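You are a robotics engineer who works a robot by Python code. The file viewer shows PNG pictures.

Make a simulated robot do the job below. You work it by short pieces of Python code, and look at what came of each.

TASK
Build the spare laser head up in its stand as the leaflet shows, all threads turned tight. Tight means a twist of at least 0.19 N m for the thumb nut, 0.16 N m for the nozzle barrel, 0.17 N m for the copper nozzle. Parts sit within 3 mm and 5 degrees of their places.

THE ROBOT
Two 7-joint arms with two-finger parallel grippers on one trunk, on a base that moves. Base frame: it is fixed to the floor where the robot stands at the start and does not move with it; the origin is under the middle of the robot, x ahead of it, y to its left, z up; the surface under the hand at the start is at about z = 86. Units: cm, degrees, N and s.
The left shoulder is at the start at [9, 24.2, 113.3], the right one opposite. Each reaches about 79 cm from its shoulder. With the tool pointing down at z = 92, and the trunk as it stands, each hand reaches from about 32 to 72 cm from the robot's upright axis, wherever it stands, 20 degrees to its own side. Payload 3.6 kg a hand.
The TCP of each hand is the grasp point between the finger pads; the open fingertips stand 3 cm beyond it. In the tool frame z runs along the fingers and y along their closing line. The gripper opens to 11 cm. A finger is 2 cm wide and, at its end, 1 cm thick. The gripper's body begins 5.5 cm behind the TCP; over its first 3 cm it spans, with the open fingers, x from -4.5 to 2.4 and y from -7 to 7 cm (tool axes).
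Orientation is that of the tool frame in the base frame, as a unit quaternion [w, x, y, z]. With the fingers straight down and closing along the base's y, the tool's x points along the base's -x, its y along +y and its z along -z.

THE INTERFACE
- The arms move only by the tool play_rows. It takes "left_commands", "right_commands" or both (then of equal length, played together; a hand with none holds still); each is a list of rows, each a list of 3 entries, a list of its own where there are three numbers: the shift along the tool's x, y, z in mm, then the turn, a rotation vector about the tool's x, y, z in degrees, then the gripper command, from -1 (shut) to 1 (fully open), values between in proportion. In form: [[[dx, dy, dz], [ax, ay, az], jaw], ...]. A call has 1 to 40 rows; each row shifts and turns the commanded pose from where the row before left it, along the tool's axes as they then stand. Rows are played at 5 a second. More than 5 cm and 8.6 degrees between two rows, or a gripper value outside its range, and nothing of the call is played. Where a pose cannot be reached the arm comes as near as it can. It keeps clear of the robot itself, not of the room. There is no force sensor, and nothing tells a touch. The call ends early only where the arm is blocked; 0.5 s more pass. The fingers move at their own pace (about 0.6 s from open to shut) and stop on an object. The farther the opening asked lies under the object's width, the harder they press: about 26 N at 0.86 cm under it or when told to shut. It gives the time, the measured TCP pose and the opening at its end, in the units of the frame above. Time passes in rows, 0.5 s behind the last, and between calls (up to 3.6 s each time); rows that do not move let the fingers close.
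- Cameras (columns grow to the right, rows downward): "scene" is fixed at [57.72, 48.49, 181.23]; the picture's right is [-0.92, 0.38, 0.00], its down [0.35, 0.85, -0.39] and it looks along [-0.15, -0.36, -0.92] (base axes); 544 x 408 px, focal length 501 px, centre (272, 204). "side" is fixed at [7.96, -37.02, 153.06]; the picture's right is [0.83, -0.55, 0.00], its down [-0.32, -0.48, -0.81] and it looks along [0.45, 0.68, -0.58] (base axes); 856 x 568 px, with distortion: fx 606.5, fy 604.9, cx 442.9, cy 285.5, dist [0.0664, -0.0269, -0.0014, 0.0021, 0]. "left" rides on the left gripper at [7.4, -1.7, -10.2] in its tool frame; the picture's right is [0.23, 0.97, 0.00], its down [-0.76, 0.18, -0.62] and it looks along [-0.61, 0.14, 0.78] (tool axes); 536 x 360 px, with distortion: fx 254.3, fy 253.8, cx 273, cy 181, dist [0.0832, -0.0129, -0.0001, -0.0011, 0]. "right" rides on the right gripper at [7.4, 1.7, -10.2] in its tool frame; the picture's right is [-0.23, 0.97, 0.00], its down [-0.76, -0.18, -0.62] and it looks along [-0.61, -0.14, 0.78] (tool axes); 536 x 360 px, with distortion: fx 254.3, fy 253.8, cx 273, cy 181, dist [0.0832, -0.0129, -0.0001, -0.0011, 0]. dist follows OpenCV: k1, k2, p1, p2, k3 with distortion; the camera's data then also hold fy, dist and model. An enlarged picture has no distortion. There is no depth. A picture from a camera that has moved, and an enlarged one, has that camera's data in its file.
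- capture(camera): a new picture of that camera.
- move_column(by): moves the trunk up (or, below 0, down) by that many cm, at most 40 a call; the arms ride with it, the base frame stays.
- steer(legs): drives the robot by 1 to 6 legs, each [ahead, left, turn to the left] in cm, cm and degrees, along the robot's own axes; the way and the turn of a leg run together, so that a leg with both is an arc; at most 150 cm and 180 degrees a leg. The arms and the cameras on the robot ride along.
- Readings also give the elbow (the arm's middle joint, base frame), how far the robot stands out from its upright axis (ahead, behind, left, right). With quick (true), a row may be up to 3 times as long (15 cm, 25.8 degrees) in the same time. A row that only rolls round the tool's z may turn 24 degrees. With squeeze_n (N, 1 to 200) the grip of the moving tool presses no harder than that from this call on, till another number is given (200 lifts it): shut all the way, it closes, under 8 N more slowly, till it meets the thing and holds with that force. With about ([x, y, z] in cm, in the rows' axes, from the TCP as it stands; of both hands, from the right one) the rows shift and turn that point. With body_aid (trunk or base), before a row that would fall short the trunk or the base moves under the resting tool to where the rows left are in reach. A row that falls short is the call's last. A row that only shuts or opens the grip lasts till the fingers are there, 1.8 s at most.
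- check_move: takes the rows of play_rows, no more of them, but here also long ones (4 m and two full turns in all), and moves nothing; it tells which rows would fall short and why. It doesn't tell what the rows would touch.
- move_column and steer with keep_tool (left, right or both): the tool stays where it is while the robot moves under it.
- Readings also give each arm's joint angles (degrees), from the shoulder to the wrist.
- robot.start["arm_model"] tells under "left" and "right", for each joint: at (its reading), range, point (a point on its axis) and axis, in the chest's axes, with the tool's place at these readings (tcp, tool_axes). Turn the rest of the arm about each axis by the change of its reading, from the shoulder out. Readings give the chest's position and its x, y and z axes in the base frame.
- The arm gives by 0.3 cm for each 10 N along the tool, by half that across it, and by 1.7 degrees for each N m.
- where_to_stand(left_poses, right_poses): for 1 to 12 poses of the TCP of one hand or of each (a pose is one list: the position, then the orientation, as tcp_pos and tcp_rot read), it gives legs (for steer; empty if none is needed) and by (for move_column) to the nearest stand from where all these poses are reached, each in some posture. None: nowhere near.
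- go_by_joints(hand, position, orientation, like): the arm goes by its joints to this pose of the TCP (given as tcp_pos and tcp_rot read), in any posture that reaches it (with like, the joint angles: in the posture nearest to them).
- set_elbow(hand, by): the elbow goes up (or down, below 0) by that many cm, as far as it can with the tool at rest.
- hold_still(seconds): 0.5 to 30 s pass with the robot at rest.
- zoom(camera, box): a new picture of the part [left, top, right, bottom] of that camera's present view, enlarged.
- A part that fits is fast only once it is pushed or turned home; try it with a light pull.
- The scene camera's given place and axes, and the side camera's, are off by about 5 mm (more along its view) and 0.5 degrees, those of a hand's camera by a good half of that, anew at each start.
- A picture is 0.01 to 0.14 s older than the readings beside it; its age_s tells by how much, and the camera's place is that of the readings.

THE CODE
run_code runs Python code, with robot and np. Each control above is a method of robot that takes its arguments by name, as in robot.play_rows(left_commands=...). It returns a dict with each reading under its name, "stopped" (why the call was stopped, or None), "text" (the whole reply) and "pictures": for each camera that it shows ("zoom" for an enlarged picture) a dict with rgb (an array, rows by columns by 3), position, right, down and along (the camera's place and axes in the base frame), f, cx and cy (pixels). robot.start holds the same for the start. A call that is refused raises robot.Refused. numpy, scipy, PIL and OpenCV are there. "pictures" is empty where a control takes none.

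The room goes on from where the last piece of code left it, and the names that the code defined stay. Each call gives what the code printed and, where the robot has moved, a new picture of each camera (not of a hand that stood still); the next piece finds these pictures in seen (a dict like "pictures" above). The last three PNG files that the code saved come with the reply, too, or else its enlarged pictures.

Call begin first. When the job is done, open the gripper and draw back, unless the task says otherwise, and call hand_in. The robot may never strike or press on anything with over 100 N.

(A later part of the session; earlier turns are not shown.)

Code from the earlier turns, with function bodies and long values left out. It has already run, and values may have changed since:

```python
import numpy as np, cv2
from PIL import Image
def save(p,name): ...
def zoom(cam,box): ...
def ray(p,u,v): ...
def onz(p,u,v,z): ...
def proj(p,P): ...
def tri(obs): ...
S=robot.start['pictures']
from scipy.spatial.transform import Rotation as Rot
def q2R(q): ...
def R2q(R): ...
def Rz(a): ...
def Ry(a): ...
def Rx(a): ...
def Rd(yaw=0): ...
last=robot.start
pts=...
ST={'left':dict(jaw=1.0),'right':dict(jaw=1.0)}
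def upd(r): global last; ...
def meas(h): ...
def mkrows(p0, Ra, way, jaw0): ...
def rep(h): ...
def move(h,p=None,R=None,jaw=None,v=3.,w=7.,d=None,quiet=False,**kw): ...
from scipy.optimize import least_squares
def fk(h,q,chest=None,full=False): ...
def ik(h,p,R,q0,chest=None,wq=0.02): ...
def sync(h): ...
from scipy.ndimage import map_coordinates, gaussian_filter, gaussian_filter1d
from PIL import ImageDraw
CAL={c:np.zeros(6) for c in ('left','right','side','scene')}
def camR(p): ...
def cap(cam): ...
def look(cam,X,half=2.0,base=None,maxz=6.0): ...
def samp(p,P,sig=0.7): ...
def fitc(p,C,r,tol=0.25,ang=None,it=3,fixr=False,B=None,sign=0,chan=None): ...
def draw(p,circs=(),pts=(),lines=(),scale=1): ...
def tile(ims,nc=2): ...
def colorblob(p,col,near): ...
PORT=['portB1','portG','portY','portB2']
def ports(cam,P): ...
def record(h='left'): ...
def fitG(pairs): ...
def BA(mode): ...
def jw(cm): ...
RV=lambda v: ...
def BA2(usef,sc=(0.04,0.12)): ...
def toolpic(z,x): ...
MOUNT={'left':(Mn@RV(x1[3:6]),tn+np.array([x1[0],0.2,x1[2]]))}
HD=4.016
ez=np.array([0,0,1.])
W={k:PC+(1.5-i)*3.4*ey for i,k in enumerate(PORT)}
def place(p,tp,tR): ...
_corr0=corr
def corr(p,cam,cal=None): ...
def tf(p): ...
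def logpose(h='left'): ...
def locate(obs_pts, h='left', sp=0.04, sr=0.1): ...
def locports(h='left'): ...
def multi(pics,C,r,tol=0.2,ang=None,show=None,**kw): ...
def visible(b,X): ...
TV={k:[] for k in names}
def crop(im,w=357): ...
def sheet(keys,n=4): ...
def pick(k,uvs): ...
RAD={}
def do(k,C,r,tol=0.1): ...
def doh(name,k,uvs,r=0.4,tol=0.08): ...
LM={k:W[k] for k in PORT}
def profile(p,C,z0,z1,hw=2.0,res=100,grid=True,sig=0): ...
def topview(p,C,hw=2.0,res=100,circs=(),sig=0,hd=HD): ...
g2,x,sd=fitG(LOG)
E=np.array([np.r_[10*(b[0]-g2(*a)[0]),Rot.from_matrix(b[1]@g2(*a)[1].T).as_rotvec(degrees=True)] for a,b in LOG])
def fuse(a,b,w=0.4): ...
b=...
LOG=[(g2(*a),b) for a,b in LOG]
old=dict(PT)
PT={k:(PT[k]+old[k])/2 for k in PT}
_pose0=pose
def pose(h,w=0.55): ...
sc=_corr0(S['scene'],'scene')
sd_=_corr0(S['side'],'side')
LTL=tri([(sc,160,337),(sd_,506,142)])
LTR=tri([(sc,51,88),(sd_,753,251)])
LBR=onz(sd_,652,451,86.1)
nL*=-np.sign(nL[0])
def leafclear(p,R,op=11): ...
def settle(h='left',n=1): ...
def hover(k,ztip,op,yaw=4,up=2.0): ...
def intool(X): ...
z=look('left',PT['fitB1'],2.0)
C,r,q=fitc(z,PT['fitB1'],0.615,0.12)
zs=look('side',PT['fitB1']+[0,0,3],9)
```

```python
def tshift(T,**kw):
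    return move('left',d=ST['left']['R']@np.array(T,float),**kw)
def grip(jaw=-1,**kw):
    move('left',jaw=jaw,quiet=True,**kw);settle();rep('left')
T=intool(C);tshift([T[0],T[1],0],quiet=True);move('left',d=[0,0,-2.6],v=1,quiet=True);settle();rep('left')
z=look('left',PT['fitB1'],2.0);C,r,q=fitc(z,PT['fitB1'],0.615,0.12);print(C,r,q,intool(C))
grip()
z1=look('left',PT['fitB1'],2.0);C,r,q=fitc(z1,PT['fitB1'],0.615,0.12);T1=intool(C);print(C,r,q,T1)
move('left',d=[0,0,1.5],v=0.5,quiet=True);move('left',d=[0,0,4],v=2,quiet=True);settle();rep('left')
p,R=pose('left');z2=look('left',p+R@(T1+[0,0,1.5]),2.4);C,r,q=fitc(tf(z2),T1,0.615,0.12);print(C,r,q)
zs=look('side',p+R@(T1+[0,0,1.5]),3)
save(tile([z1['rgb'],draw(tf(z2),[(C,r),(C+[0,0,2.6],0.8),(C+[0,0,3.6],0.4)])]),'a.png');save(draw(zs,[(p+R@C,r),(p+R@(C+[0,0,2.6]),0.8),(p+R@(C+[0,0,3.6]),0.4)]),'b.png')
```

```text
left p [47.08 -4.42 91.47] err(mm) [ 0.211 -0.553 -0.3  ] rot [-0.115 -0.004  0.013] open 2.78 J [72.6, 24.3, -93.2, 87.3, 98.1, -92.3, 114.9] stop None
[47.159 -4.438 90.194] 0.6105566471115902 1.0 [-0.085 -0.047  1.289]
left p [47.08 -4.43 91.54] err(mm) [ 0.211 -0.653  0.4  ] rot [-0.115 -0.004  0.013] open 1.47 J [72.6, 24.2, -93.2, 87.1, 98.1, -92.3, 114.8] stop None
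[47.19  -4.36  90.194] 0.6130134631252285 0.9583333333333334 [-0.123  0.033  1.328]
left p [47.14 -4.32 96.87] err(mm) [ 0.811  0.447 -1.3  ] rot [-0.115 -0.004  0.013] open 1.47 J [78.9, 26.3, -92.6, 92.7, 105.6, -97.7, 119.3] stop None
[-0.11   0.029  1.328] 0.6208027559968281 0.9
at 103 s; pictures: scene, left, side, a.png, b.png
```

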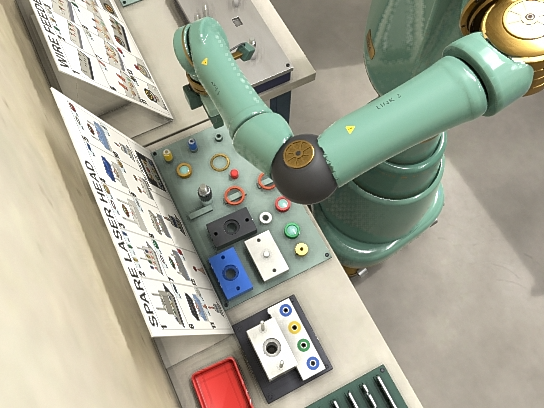

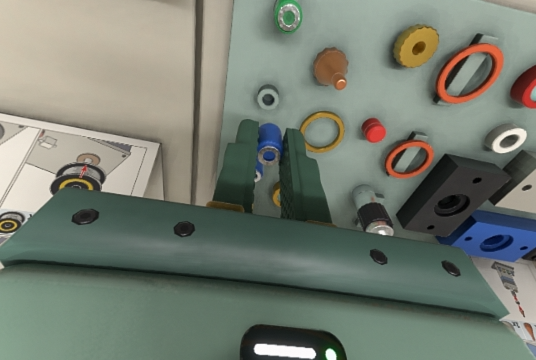

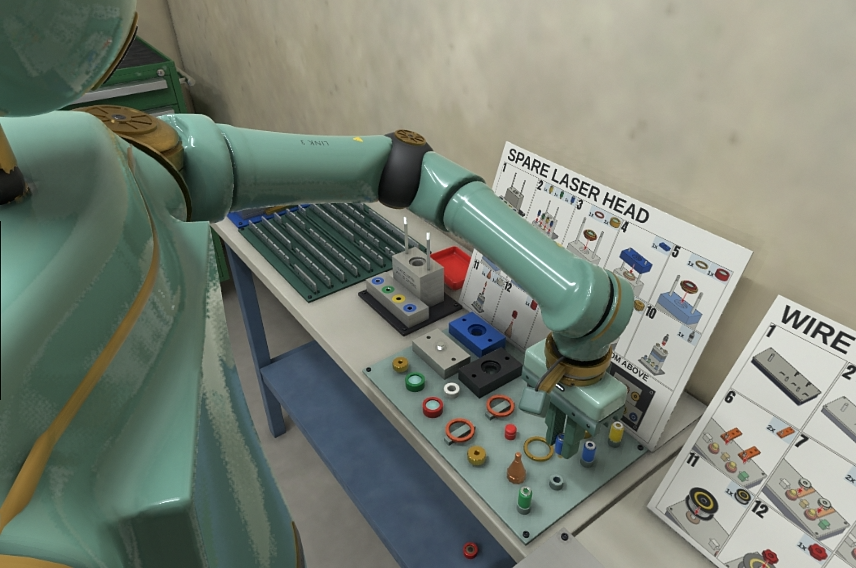

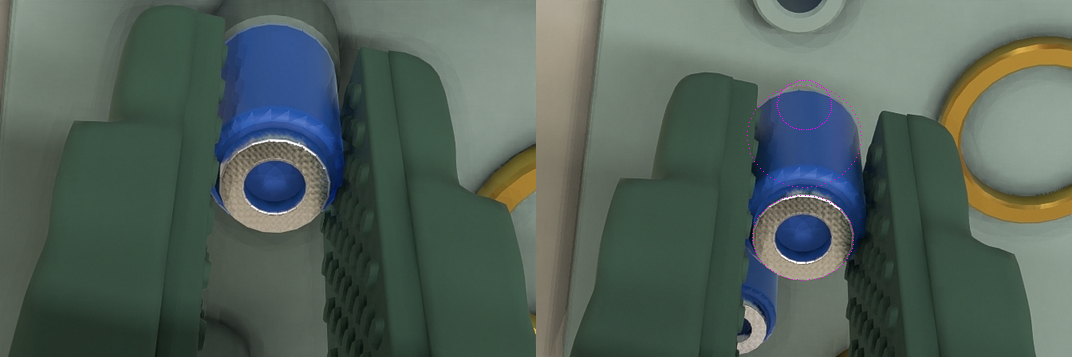

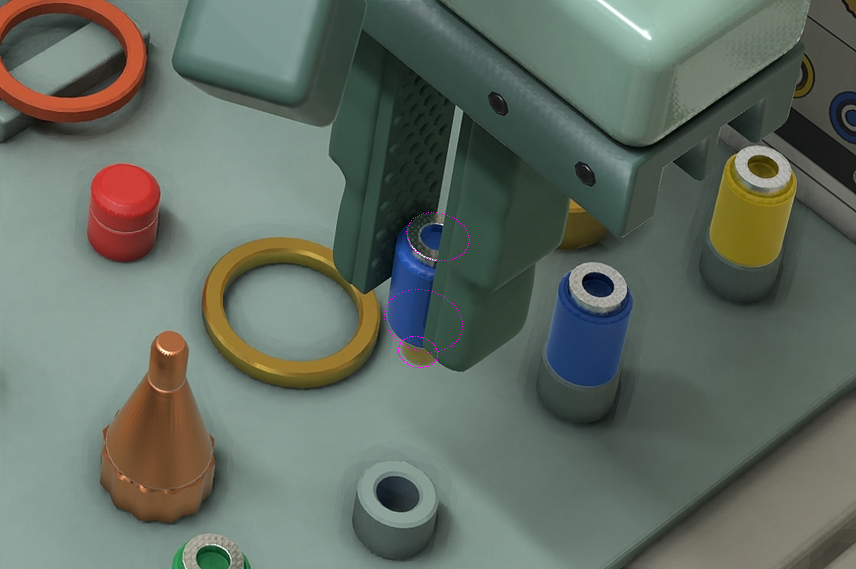

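```python
HELD=dict(top=C.copy())
b=cap('side');so=[]
for k,r_,tol in [(k,1.13,0.15) for k in PORT]+[('pocket',1.55,0.1),('postL',0.2,0.07),('postR',0.2,0.07)]:
    z=look('side',W[k],2,b);C_,r2,q=fitc(z,W[k],r_,tol);print(k,C_-W[k],round(r2,3),q);so.append((z,proj(z,C_),W[k],k))
so_im=tile([crop(draw(z,[(X,1.13 if k in PORT else 1.55 if k=='pocket' else .2)])[105:]) for z,uv,X,k in so],4);save(so_im,'a.png')
def f(x):
    return np.concatenate([(proj(_corr0(z,'side',x),X)-uv)/0.4 for z,uv,X,k in so if k in PORT+['pocket']]+[(proj(_corr0(pts[k][1][0],'side',x),LM[k])-np.array(pts[k][1][1:]))/2 for k in LM]+[x[:3]/1.,x[3:]/1.])
s=least_squares(f,CAL['side'],loss='soft_l1');print(s.x,CAL['side'],s.fun[:10]*.4);CAL['side']=s.x
RP=fitc(so[1][0],W['portG'],1.13,0.1)[1];print(RP)
move('left',np.r_[ST['left']['p'][:2],104],quiet=True)
tip=HELD['top']+[0,0,3.6]
pt=W['portB1']+[0,0,1.0]-Rd(4)@tip
move('left',[pt[0]-2,pt[1],104],Rd(4),quiet=True);move('left',pt+[-2,0,0],v=2,quiet=True);settle();rep('left')
p,R=pose('left')
box=[p+R@np.array(q) for q in [(-4.5,-7,-5.5),(-4.5,7,-5.5),(2.4,-7,-5.5),(-4.5,-7,-8.5),(2.4,-7,-8.5)]]
zs=look('side',p+[0,0,3],9);save(draw(zs,lines=[(box[0],box[1]),(box[0],box[2]),(box[0],box[3]),(box[3],box[4]),(box[2],box[4])]),'b.png')
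save(look('scene',p+[0,0,3],9),'c.png')
```

```text
portB1 [-0.03   0.032  0.   ] 1.14 0.9916666666666667
portG [-0.023  0.025  0.   ] 1.141 0.9916666666666667
portY [-0.009  0.032  0.   ] 1.144 1.0
portB2 [-0.015  0.024  0.   ] 1.142 0.975
pocket [-0.027  0.007  0.   ] 1.543 0.9083333333333333
postL [0.027 0.069 0.   ] 0.191 0.9166666666666666
postR [0.051 0.073 0.   ] 0.19 0.975
[-0.034 -0.208 -0.527 -0.319  0.148 -0.121] [ 0.231 -0.218 -0.461 -0.326 -0.01  -0.063] [ 0.175 -0.066 -0.013 -0.053 -0.138  0.266  0.017  0.094  0.071 -0.134]
1.1404948039295153
left p [45.91 44.84 95.18] err(mm) [ 0.781  0.84  -1.016] rot [-0.115 -0.004  0.013] open 1.46 J [70.2, 95.0, -94.7, 98.4, 107.8, -72.2, 45.6] stop None
at 110 s; pictures: scene, left, side, a.png, b.png, c.png
```

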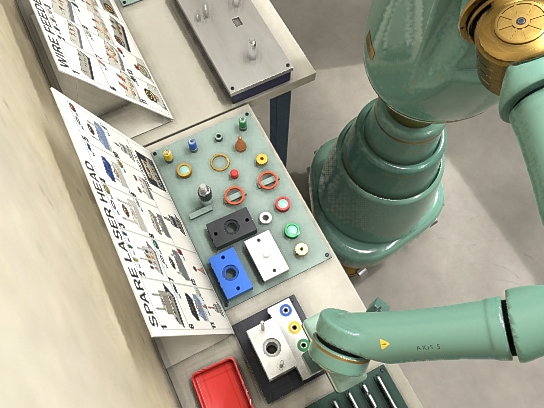

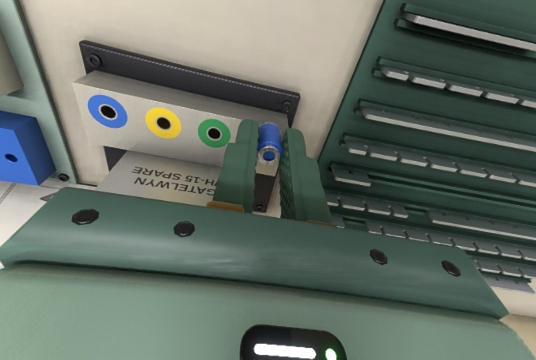

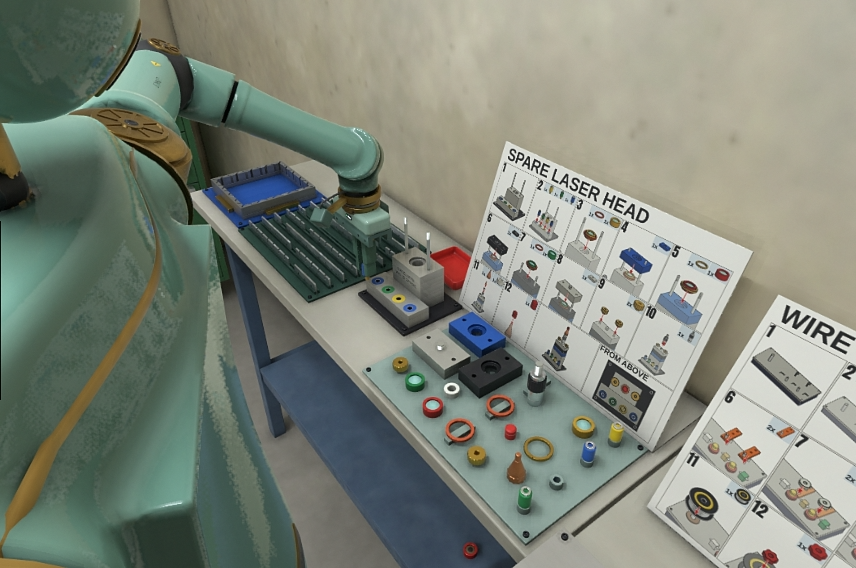

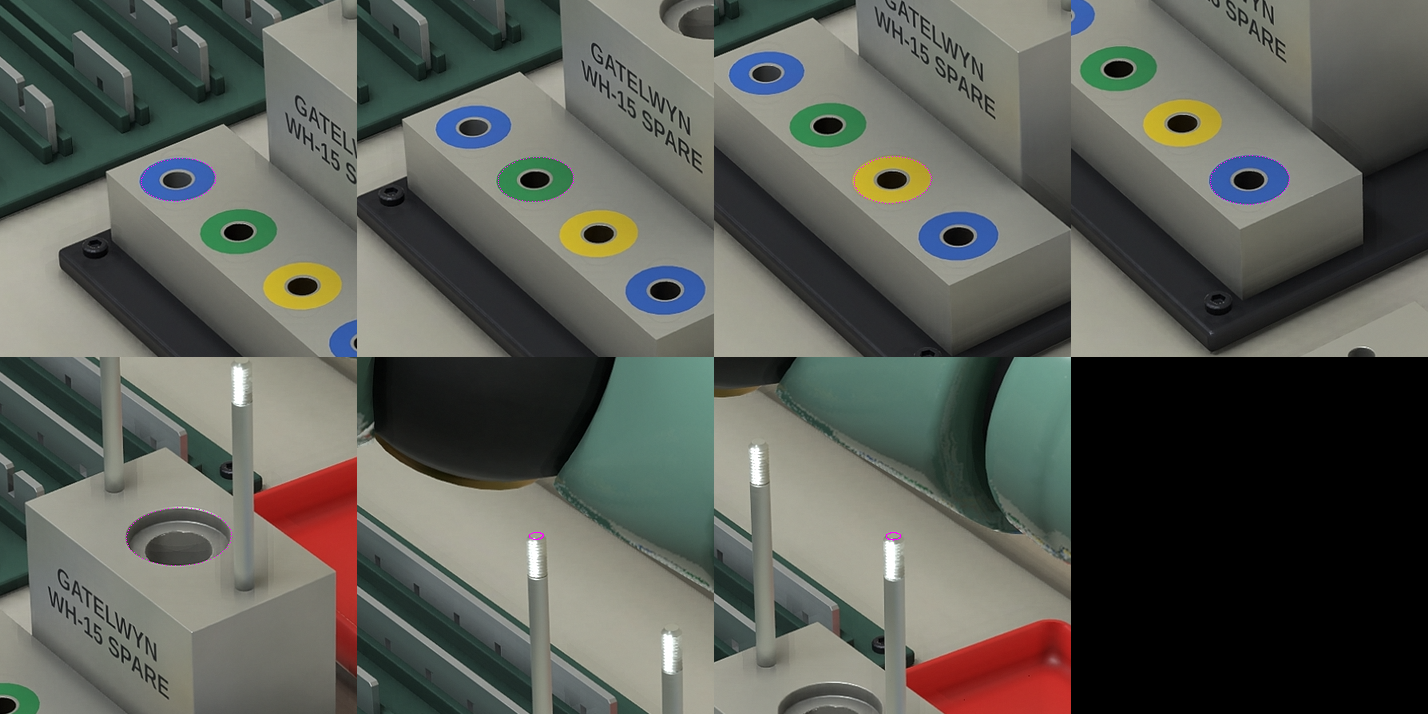

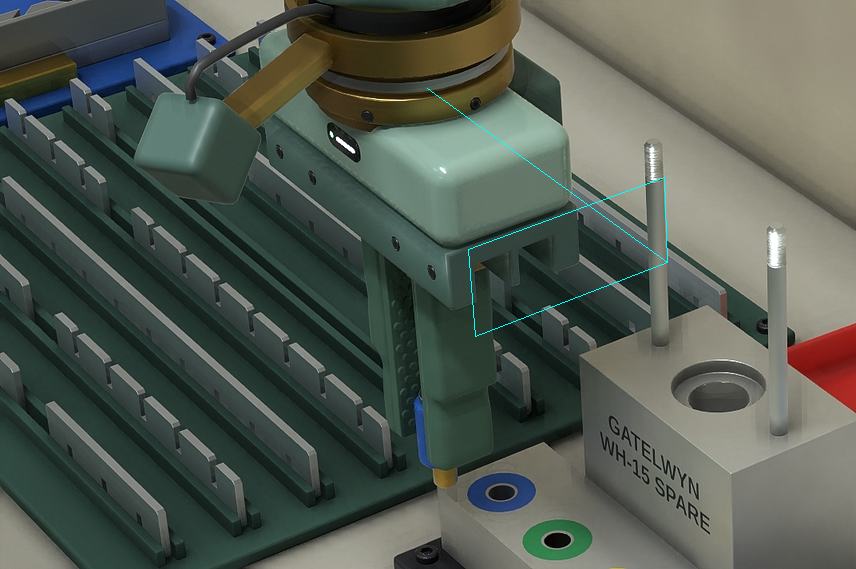

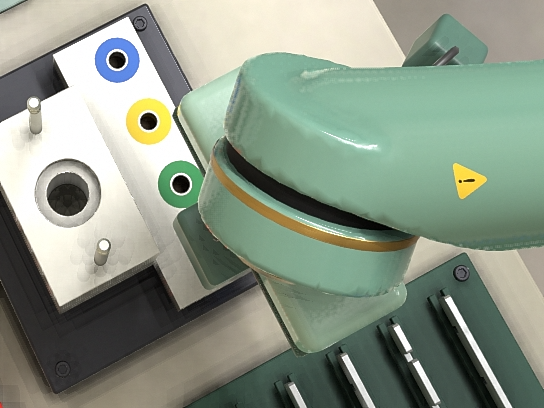

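```python
def rayhit(o,P,lo,hi):
    d=P-o;d=np.where(abs(d)<1e-9,1e-9,d);t1=(np.array(lo)-o)/d;t2=(np.array(hi)-o)/d
    a=np.minimum(t1,t2).max(-1);b=np.maximum(t1,t2).min(-1);return (a<b)&(a<0.999)&(b>0)
def cylhit(o,P,C,r,z0,z1):
    t=np.linspace(0,1,12);hit=np.zeros(len(P),bool)
    for z in np.linspace(z0,z1,14):
        s=(z-o[2])/(P[:,2]-o[2]);Q=o+(P-o)*s[:,None];hit|=(s>0)&(s<0.995)&(np.linalg.norm(Q[:,:2]-np.array(C)[:2],axis=1)<r)
    return hit
OCC=[]   # world cylinders (C,r,z0,z1)
def vismask(p,P,held=None,fing=True):
    o=p['position'];m=np.ones(len(P),bool);tp,tR=p.get('tool') or pose('left')
    ot=tR.T@(o-tp);Pt=(P-tp)@tR;h=last['left_opening']/2
    if fing:
        for lo,hi in [((-1.2,h-.08,1),(1.2,h+1.15,3.1)),((-1.2,-h-1.15,1),(1.2,-h+.08,3.1)),((-1.35,h-.08,-7),(1.35,h+1.75,1.4)),((-1.35,-h-1.75,-7),(1.35,-h+.08,1.4)),((-2.7,-7,-12),(2.7,7,-5.6))]: m&=~rayhit(ot,Pt,lo,hi)
    for c in (held or []): m&=~(cylhit(ot,Pt,*c) if len(c)==4 else rayhit(ot,Pt,*c))
    for c in OCC: m&=~cylhit(o,P,*c)
    uv=proj(p,P);H_,W_=p['rgb'].shape[:2];m&=(uv[:,0]>3)&(uv[:,0]<W_-4)&(uv[:,1]>3)&(uv[:,1]<H_-4)
    return m
def edges(p,C,r,tol,ang,B=np.eye(3),chan=None,sign=0):
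    th=np.radians(ang);rr=r+np.linspace(-tol,tol,61);D=np.outer(np.cos(th),B[:,0])+np.outer(np.sin(th),B[:,1])
    I=samp(p,C+D[:,None,:]*rr[None,:,None])
    G=np.linalg.norm(gaussian_filter1d(I,1.5,axis=1,order=1),axis=2) if chan is None else sign*gaussian_filter1d(I@np.array(chan,float),1.5,axis=1,order=1)
    j=G[:,1:-1].argmax(1)+1;ii=np.arange(len(th));a,b,c=G[ii,j-1],G[ii,j],G[ii,j+1]
    re=rr[j]+np.clip(0.5*(a-c)/(a-2*b+c-1e-9),-1,1)*(rr[1]-rr[0]);return proj(p,C+D*re[:,None])
def backz(p,uv,z):
    d=np.outer((uv[:,0]-p['cx'])/p['f'],p['right'])+np.outer((uv[:,1]-p['cy'])/p['f'],p['down'])+p['along'];o=p['position']
    return o+d*((z-o[2])/d[:,2])[:,None]
A72=np.arange(0,360,5.)
def circ(C,r,ang=A72): 
    t=np.radians(ang);return np.array(C)+r*np.stack([np.cos(t),np.sin(t),0*t],1)
def loc(marks,held=None,tol=0.22,sp=0.08,sr=0.12,show=True):
    b=cap('left');p0,Ra=pose('left');items=[]
    for C,r in marks:
        if vismask(b,circ(C,r),held).sum()<10: continue
        items.append([look('left',C,max(r*1.3,1.5),b),np.array(C,float),r])
    x=np.zeros(6)
    for t in (tol,tol/2,0.06):
        tp,tR=p0+x[:3],RV(x[3:])@Ra;E=[]
        for z,C,r in items:
            z=place(z,tp,tR);m=vismask(z,circ(C,r+t),held)&vismask(z,circ(C,r-t),held)
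            if m.sum()>3: E.append((z,C,r,edges(z,C,r,min(t,r*.6),A72[m])))
        def f(x):
            tp,tR=p0+x[:3],RV(x[3:])@Ra
            return np.concatenate([(np.linalg.norm(backz(place(z,tp,tR),uv,C[2])[:,:2]-C[:2],axis=1)-r)/0.02 for z,C,r,uv in E])
        def f2(x):
            e=f(x);return np.r_[np.sign(e)*np.sqrt(np.log1p(e**2))*0.7,x[:3]/sp,x[3:]/sr]
        x=least_squares(f2,x).x
    e=f(x)*0.2;tp,tR=p0+x[:3],RV(x[3:])@Ra
    if show: print('loc',tp,'d',x,'n',len(e),'med mm',np.median(abs(e)).round(3),'dev from cmd mm',10*(tp-ST['left']['p']))
    global LOCIM; LOCIM=[draw(place(z,tp,tR),[(C,r)]) for z,C,r in items]
    return tp,tR
MP=[(W[k],1.138) for k in PORT]
move('left',pt+[0,0,-0.5],v=1,quiet=True);settle();rep('left')
hc=[(HELD['top'],0.85,HELD['top'][2],HELD['top'][2]+3.6)]
tp,tR=loc(MP,hc)
z=tf(look('left',tp+tR@(HELD['top']+[0,0,1]),1.8));C,r,q=fitc(z,HELD['top'],0.615,0.1);print(C,r)
X=tp+tR@tip;print('tip-port',X-W['portB1'])
zs=look('side',X,2)
save(tile(LOCIM+[draw(z,[(C,r),(C+[0,0,2.45],0.78)])]),'a.png')
save(draw(zs,[(X,0.4),(W['portB1'],0.45),(tp+tR@(C+[0,0,2.45]),0.78)],scale=1.5),'b.png')
```

```text
left p [47.87 44.81 94.75] err(mm) [ 0.381  0.54  -0.316] rot [-0.115 -0.004  0.013] open 1.46 J [70.1, 91.3, -94.0, 93.3, 109.2, -72.9, 44.2] stop None
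loc [48.004 44.824 94.737] d [ 0.151  0.039 -0.027 -0.03   0.011  0.061] n 245 med mm 0.032 dev from cmd mm [ 1.719  0.683 -0.444]
[-0.12   0.023  1.328] 0.616332446290378
tip-port [0.171 0.06  0.456]
at 112 s; pictures: scene, left, side, a.png, b.png
```

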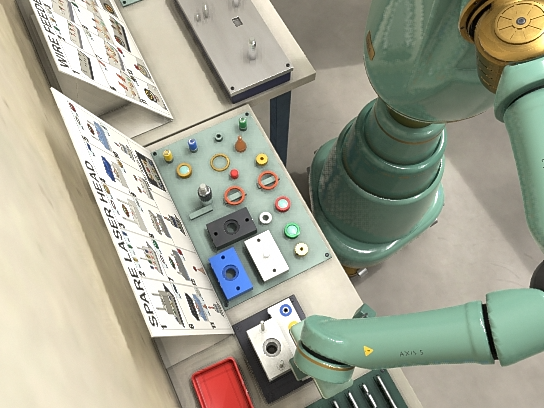

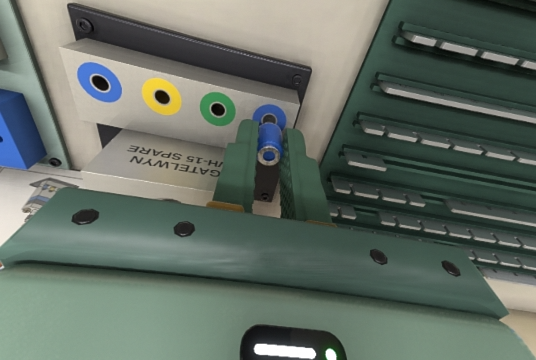

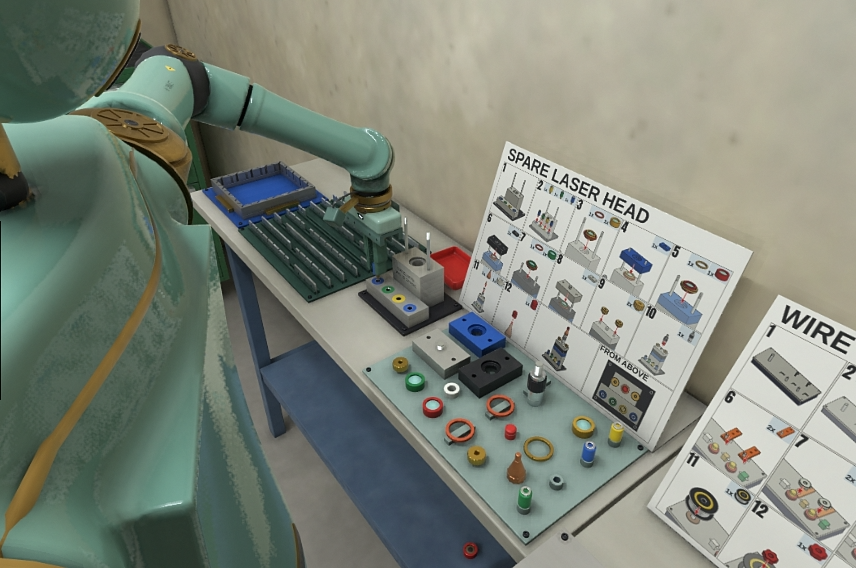

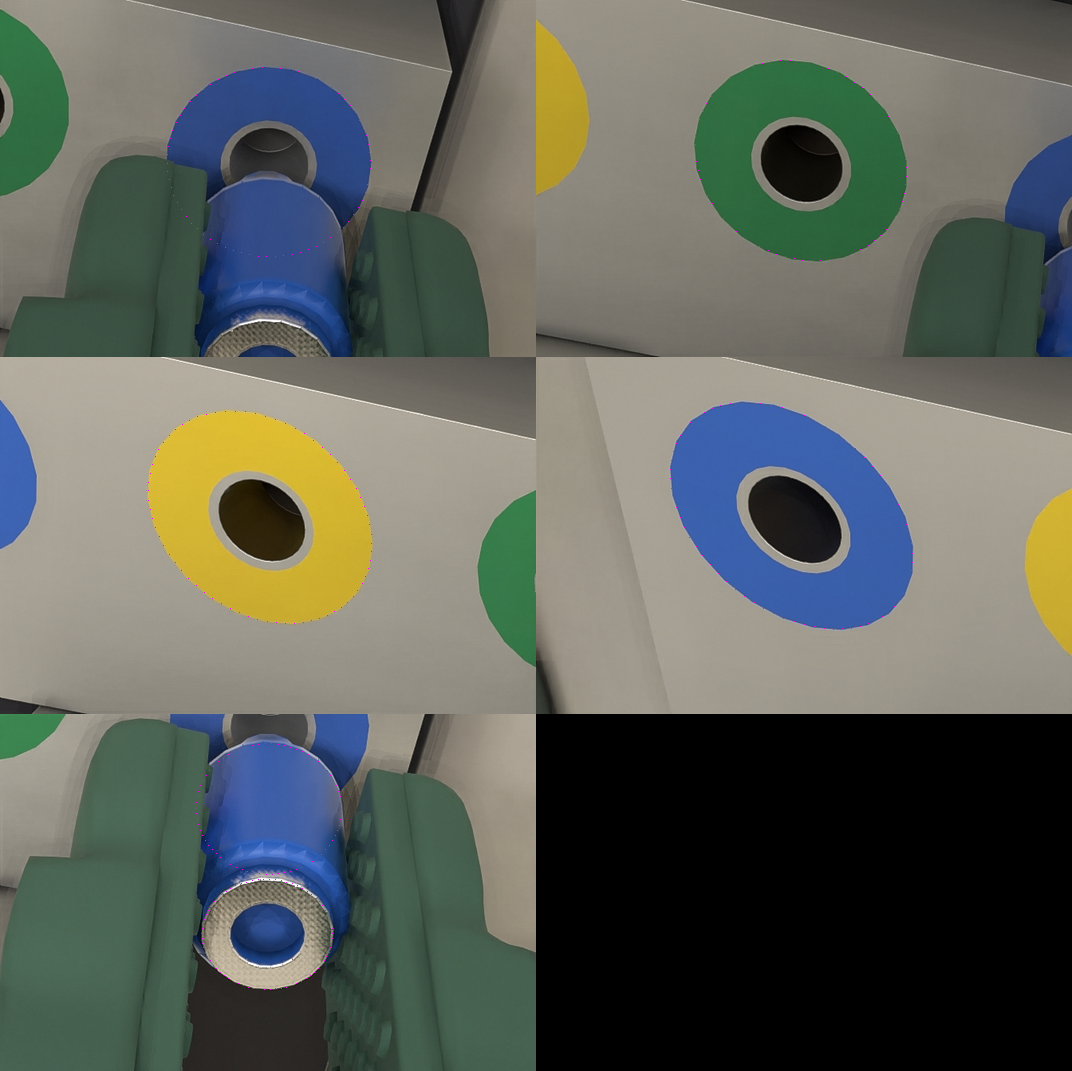

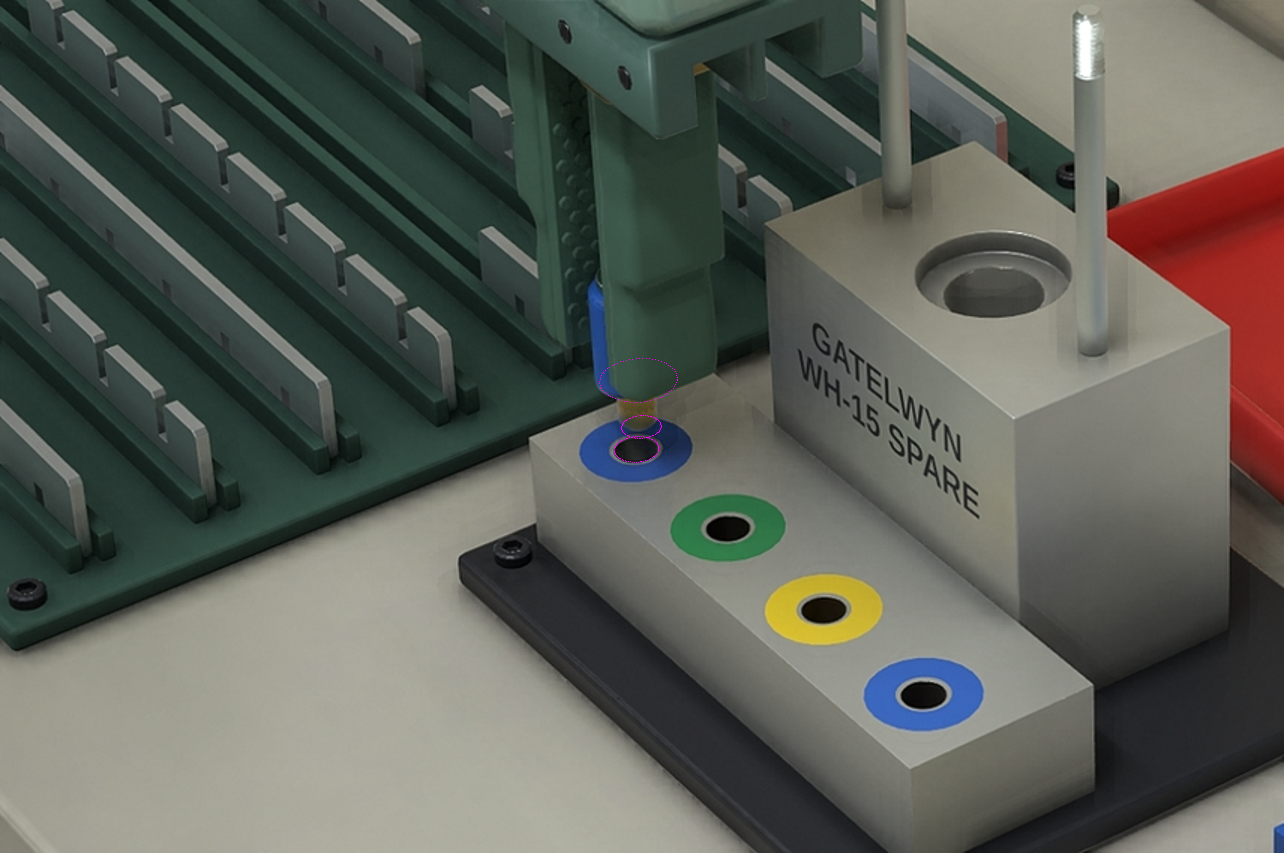

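```python
def sil(p,C,r,z0,z1,tol=0.15,sides=(-1,1)):
    C=np.array(C,float);d=C-p['position'];d[2]=0;d/=np.linalg.norm(d);a=np.array([d[1],-d[0],0]);out=[]
    zs=np.linspace(z0,z1,15)
    for s_ in sides:
        xs=s_*r+np.linspace(-tol,tol,61);P=np.r_[C[:2],0]+xs[None,:,None]*a+zs[:,None,None]*ez
        G=np.linalg.norm(gaussian_filter1d(samp(p,P,0.5),1.5,axis=1,order=1),axis=2).mean(0)
        w=np.clip(G-0.6*G.max(),0,None);j=G.argmax();m=abs(np.arange(61)-j)<8
        out.append((xs*w*m).sum()/(w*m).sum())
    return np.array(out),a
def fixdepth(Ttop,dz,tp,tR,off,a):
    # slide the tool-frame point along the hand camera's ray so that its side-view offset vanishes
    d=Ttop-MOUNT['left'][1];d/=np.linalg.norm(d);return Ttop+d*off/((tR@d)@a)
e,a=sil(zs,X,0.38,X[2]+0.15,X[2]+0.45);print(e,e.mean())
C2=fixdepth(C,3.6,tp,tR,e.mean(),a);print(C2)
HELD['top']=C2;tip=C2+[0,0,3.55];X=tp+tR@tip;print(X-W['portB1'])
dd=W['portB1']-X;move('left',d=[dd[0],dd[1],dd[2]+0.25],quiet=True);settle()
tp,tR=loc(MP,hc);X=tp+tR@tip;print(X-W['portB1'])
zs=look('side',X,2);e,a=sil(zs,X,0.38,X[2]+0.15,X[2]+0.45);print(e,e.mean())
save(tile([profile(zs,W['portB1'],88,92,2,130),LOCIM[0]]),'a.png')
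```

```text
[-0.406  0.282] -0.06226607165904896
[-0.038  0.007  1.199]
[0.101 0.033 0.634]
loc [47.872 44.776 94.369] d [ 0.141 -0.016 -0.063 -0.008  0.027  0.032] n 234 med mm 0.03 dev from cmd mm [ 1.407  0.538 -0.285]
[-0.033 -0.013  0.266]
[-0.408  0.396] -0.005998907232661832
at 112 s; pictures: scene, left, side, a.png
```

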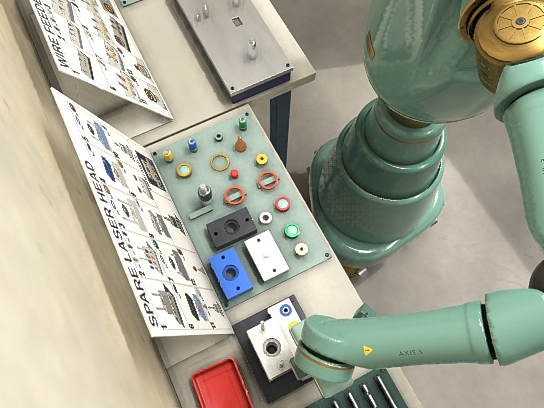

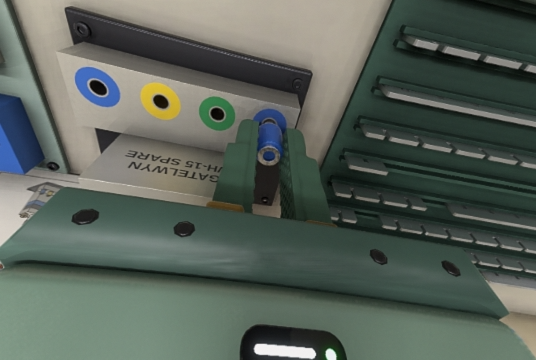

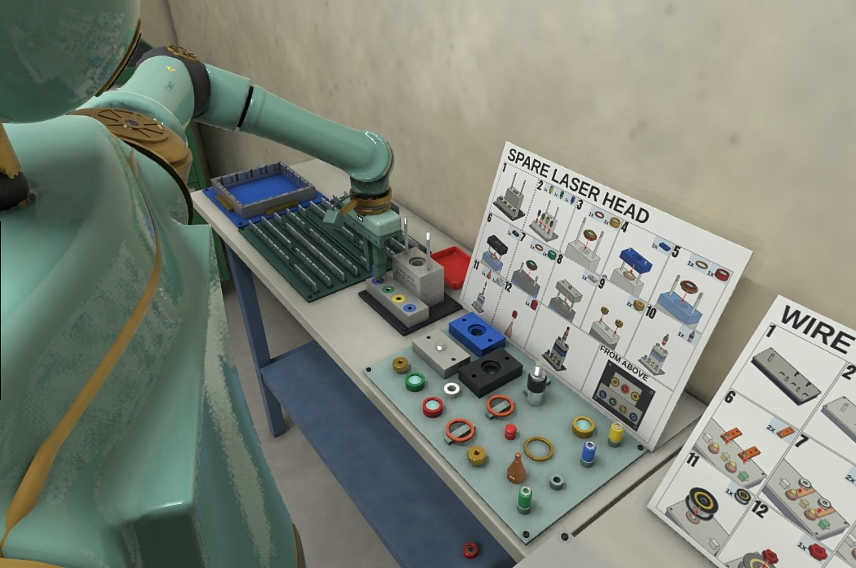

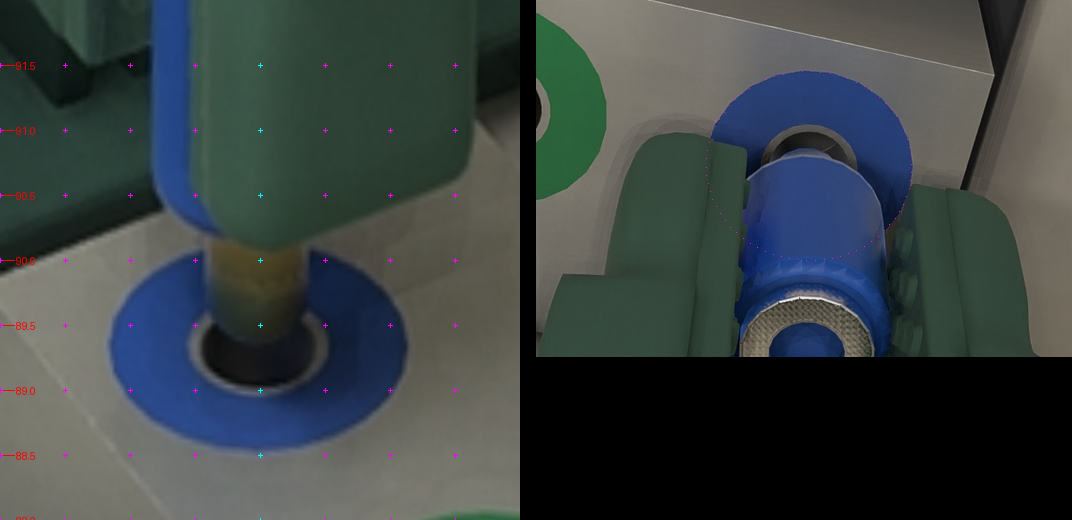

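```python
def topnow(tp,tR,r=0.615,T=None):
    T=HELD['top'] if T is None else T
    z=tf(look('left',tp+tR@T,1.5));return fitc(z,T,r,0.1)
move('left',d=[0.025,0.01,0],quiet=True)
for dz in (0.5,0.4,0.4,0.2):
    move('left',d=[0,0,-dz],v=0.2,quiet=True);settle()
    tp,tR=loc(MP[1:],hc);C,r,q=topnow(tp,tR);print('  tip',tp+tR@tip-W['portB1'],'inhand',C,round(r,3))
zs=look('side',X,2);save(tile([profile(zs,W['portB1'],88,92,2,130),look('left',W['portB1']+[0,0,1],2)['rgb']]),'a.png')
```

```text
loc [47.957 44.771 93.927] d [ 0.106  0.018  0.018 -0.036  0.02   0.091] n 205 med mm 0.028 dev from cmd mm [2.011 0.382 0.298]
  tip [ 0.053 -0.005 -0.176] inhand [-0.05   0.     1.199] 0.61
loc [47.956 44.768 93.611] d [ 0.126 -0.013  0.018  0.002  0.021  0.012] n 205 med mm 0.029 dev from cmd mm [1.994 0.354 1.131]
  tip [ 0.051  0.001 -0.492] inhand [-0.05   0.     1.199] 0.61
loc [47.937 44.757 93.482] d [ 0.097 -0.033 -0.078  0.011  0.04   0.025] n 204 med mm 0.031 dev from cmd mm [1.805 0.242 3.844]
  tip [ 0.039  0.003 -0.621] inhand [-0.047  0.001  1.199] 0.61
loc [47.937 44.762 93.213] d [ 0.067 -0.098  0.003 -0.048  0.044  0.031] n 203 med mm 0.028 dev from cmd mm [1.807 0.294 3.152]
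  tip [ 0.039  0.004 -0.89 ] inhand [-0.048  0.     1.199] 0.611
at 116 s; pictures: scene, left, side, a.png
```

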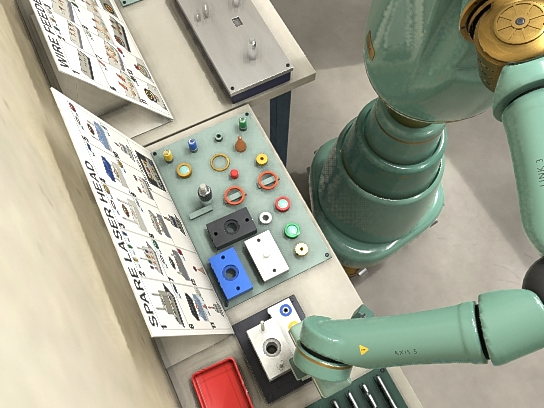

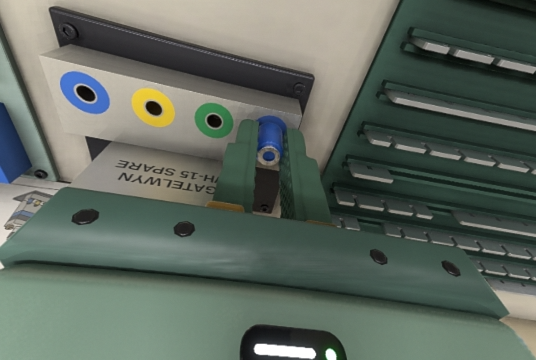

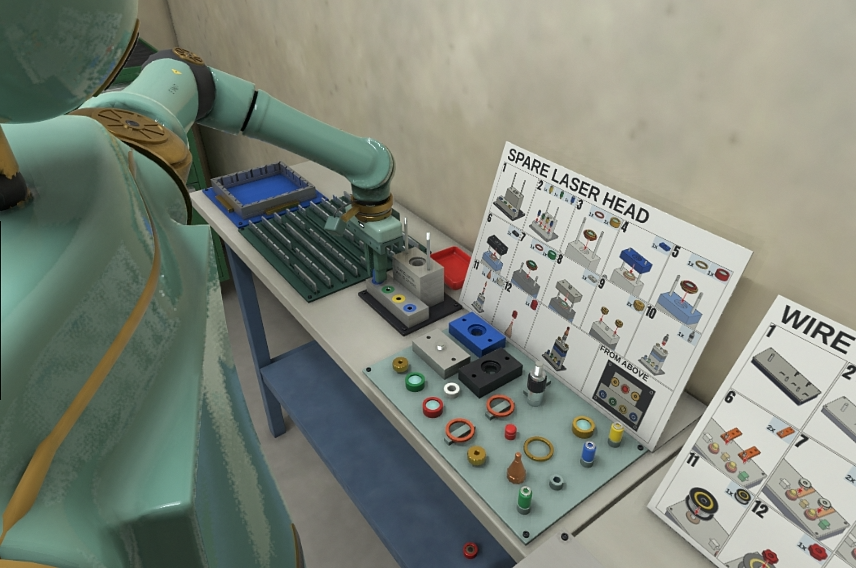

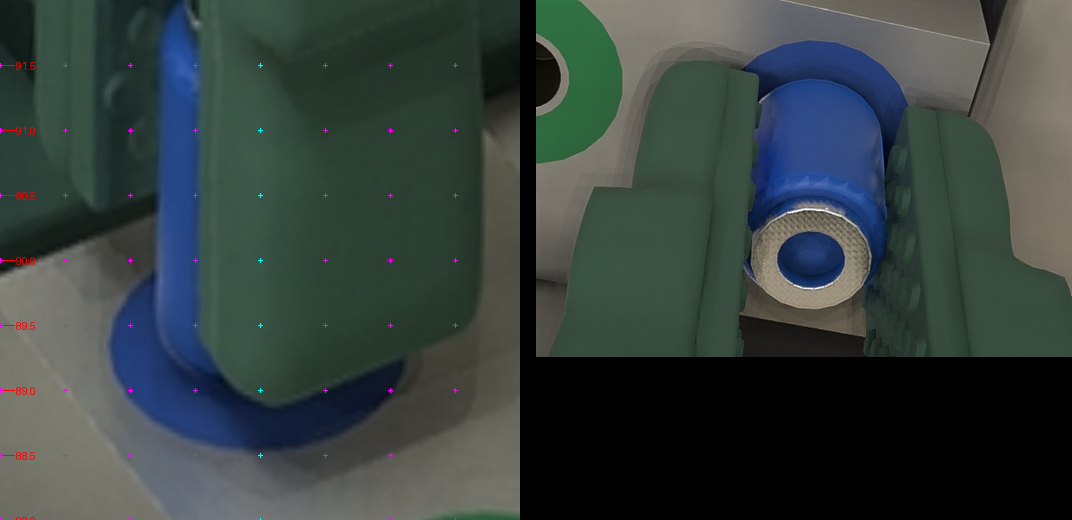

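```python
for dz in (0.2,0.15,0.15):
    move('left',d=[0,0,-dz],v=0.2,quiet=True);settle()
    tp,tR=loc(MP[1:],hc);C,r,q=topnow(tp,tR);print('  tip',tp+tR@tip-W['portB1'],'inhand',C,round(r,3))
zs=look('side',X,2);save(tile([profile(zs,W['portB1'],88,92,2,130),look('left',W['portB1']+[0,0,1],2)['rgb']]),'a.png')
```

```text
loc [47.941 44.77  92.991] d [-0.029 -0.06   0.011 -0.058  0.059 -0.003] n 201 med mm 0.033 dev from cmd mm [1.845 0.373 2.938]
  tip [ 0.042  0.001 -1.112] inhand [-0.049  0.001  1.199] 0.609
loc [47.935 44.769 92.983] d [-0.025 -0.061  0.013 -0.05   0.06   0.003] n 201 med mm 0.031 dev from cmd mm [1.784 0.362 4.355]
  tip [ 0.046  0.001 -1.12 ] inhand [-0.049  0.001  1.199] 0.609
loc [47.934 44.765 92.993] d [-0.026 -0.055  0.033 -0.086  0.042  0.036] n 201 med mm 0.033 dev from cmd mm [1.78  0.326 5.951]
  tip [ 0.037  0.004 -1.11 ] inhand [-0.049  0.     1.199] 0.61
at 119 s; pictures: scene, side, a.png
```

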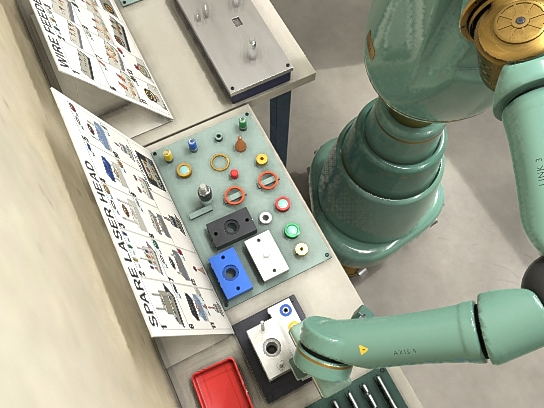

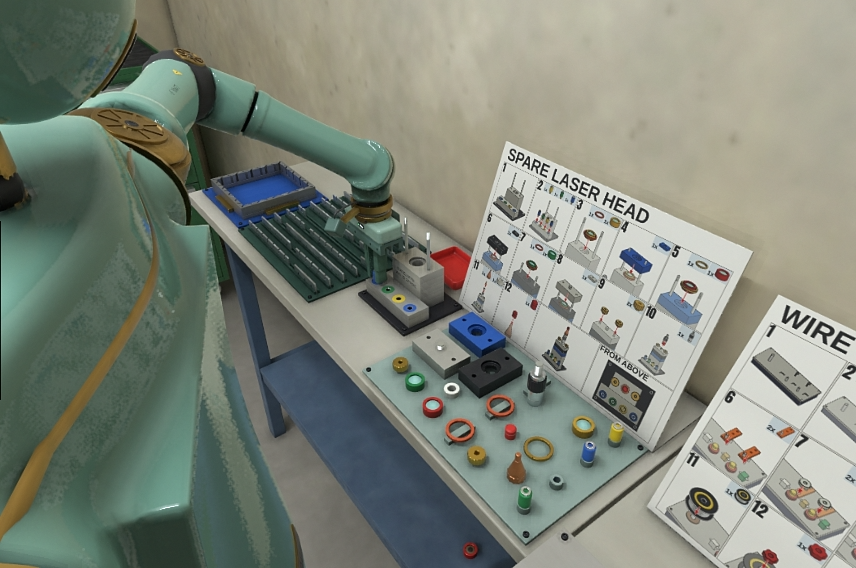

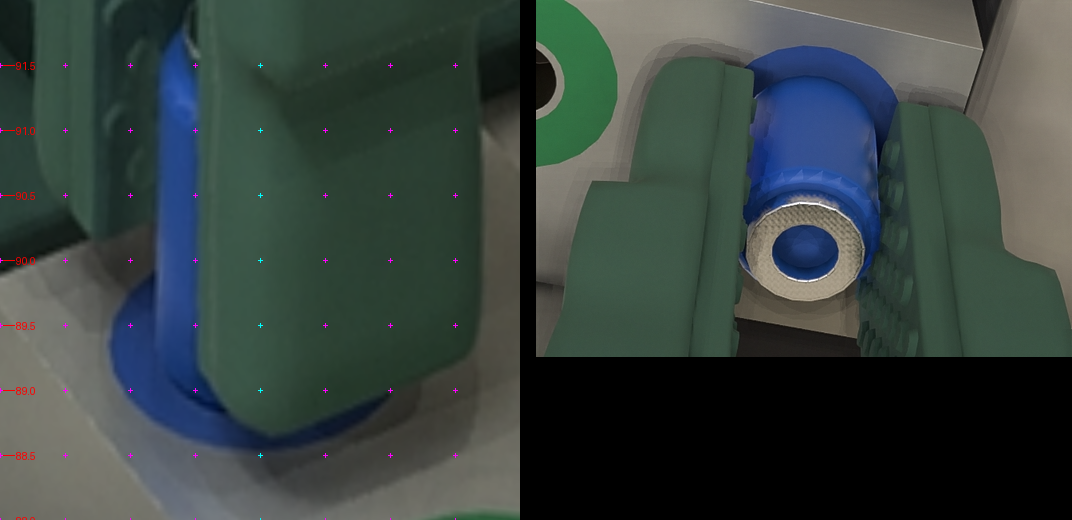

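```python
move('left',d=[0,0,0.72],v=0.2,quiet=True);settle()
tp,tR=loc(MP[1:],hc);print('  pull: tip',tp+tR@tip-W['portB1'])
move('left',d=[0,0,-0.12],quiet=True)
grip(jw(2.2));move('left',d=[0,0,2.6],v=1,quiet=True);settle()
OCC.append((W['portB1'],0.85,89.4,91.9))
tp,tR=loc(MP);z=place(look('left',W['portB1']+[0,0,1.5],2.2),tp,tR);C,r,q=fitc(z,W['portB1']+[0,0,2.47],0.61,0.1);print(C-W['portB1'],r)
zs=look('side',W['portB1'],2);C2,r2,q=fitc(zs,W['portB1']+[0,0,2.47],0.61,0.1);print(tri([(z,*proj(z,C)),(zs,*proj(zs,C2))])[0]-W['portB1'])
save(tile([profile(zs,W['portB1'],88,92.6,2,130),draw(z,[(C,r)])]),'a.png')
```

```text
loc [47.949 44.78  92.988] d [ 0.075 -0.012 -0.049  0.004  0.042  0.014] n 201 med mm 0.031 dev from cmd mm [ 1.927  0.47  -1.301]
  pull: tip [ 0.038  0.002 -1.116]
left p [47.9  44.82 92.97] err(mm) [ 1.437  0.874 -0.276] rot [0.111 0.119 0.128] open 2.17 J [68.1, 89.5, -94.8, 91.6, 107.8, -69.7, 43.5] stop None
loc [47.946 44.754 95.715] d [ 0.188 -0.01   0.061  0.012  0.007  0.004] n 250 med mm 0.032 dev from cmd mm [1.897 0.218 1.17 ]
[ 0.018 -0.013  2.47 ] 0.6119992329712637
[ 0.03  -0.014  2.475]
at 123 s; pictures: scene, left, side, a.png
```

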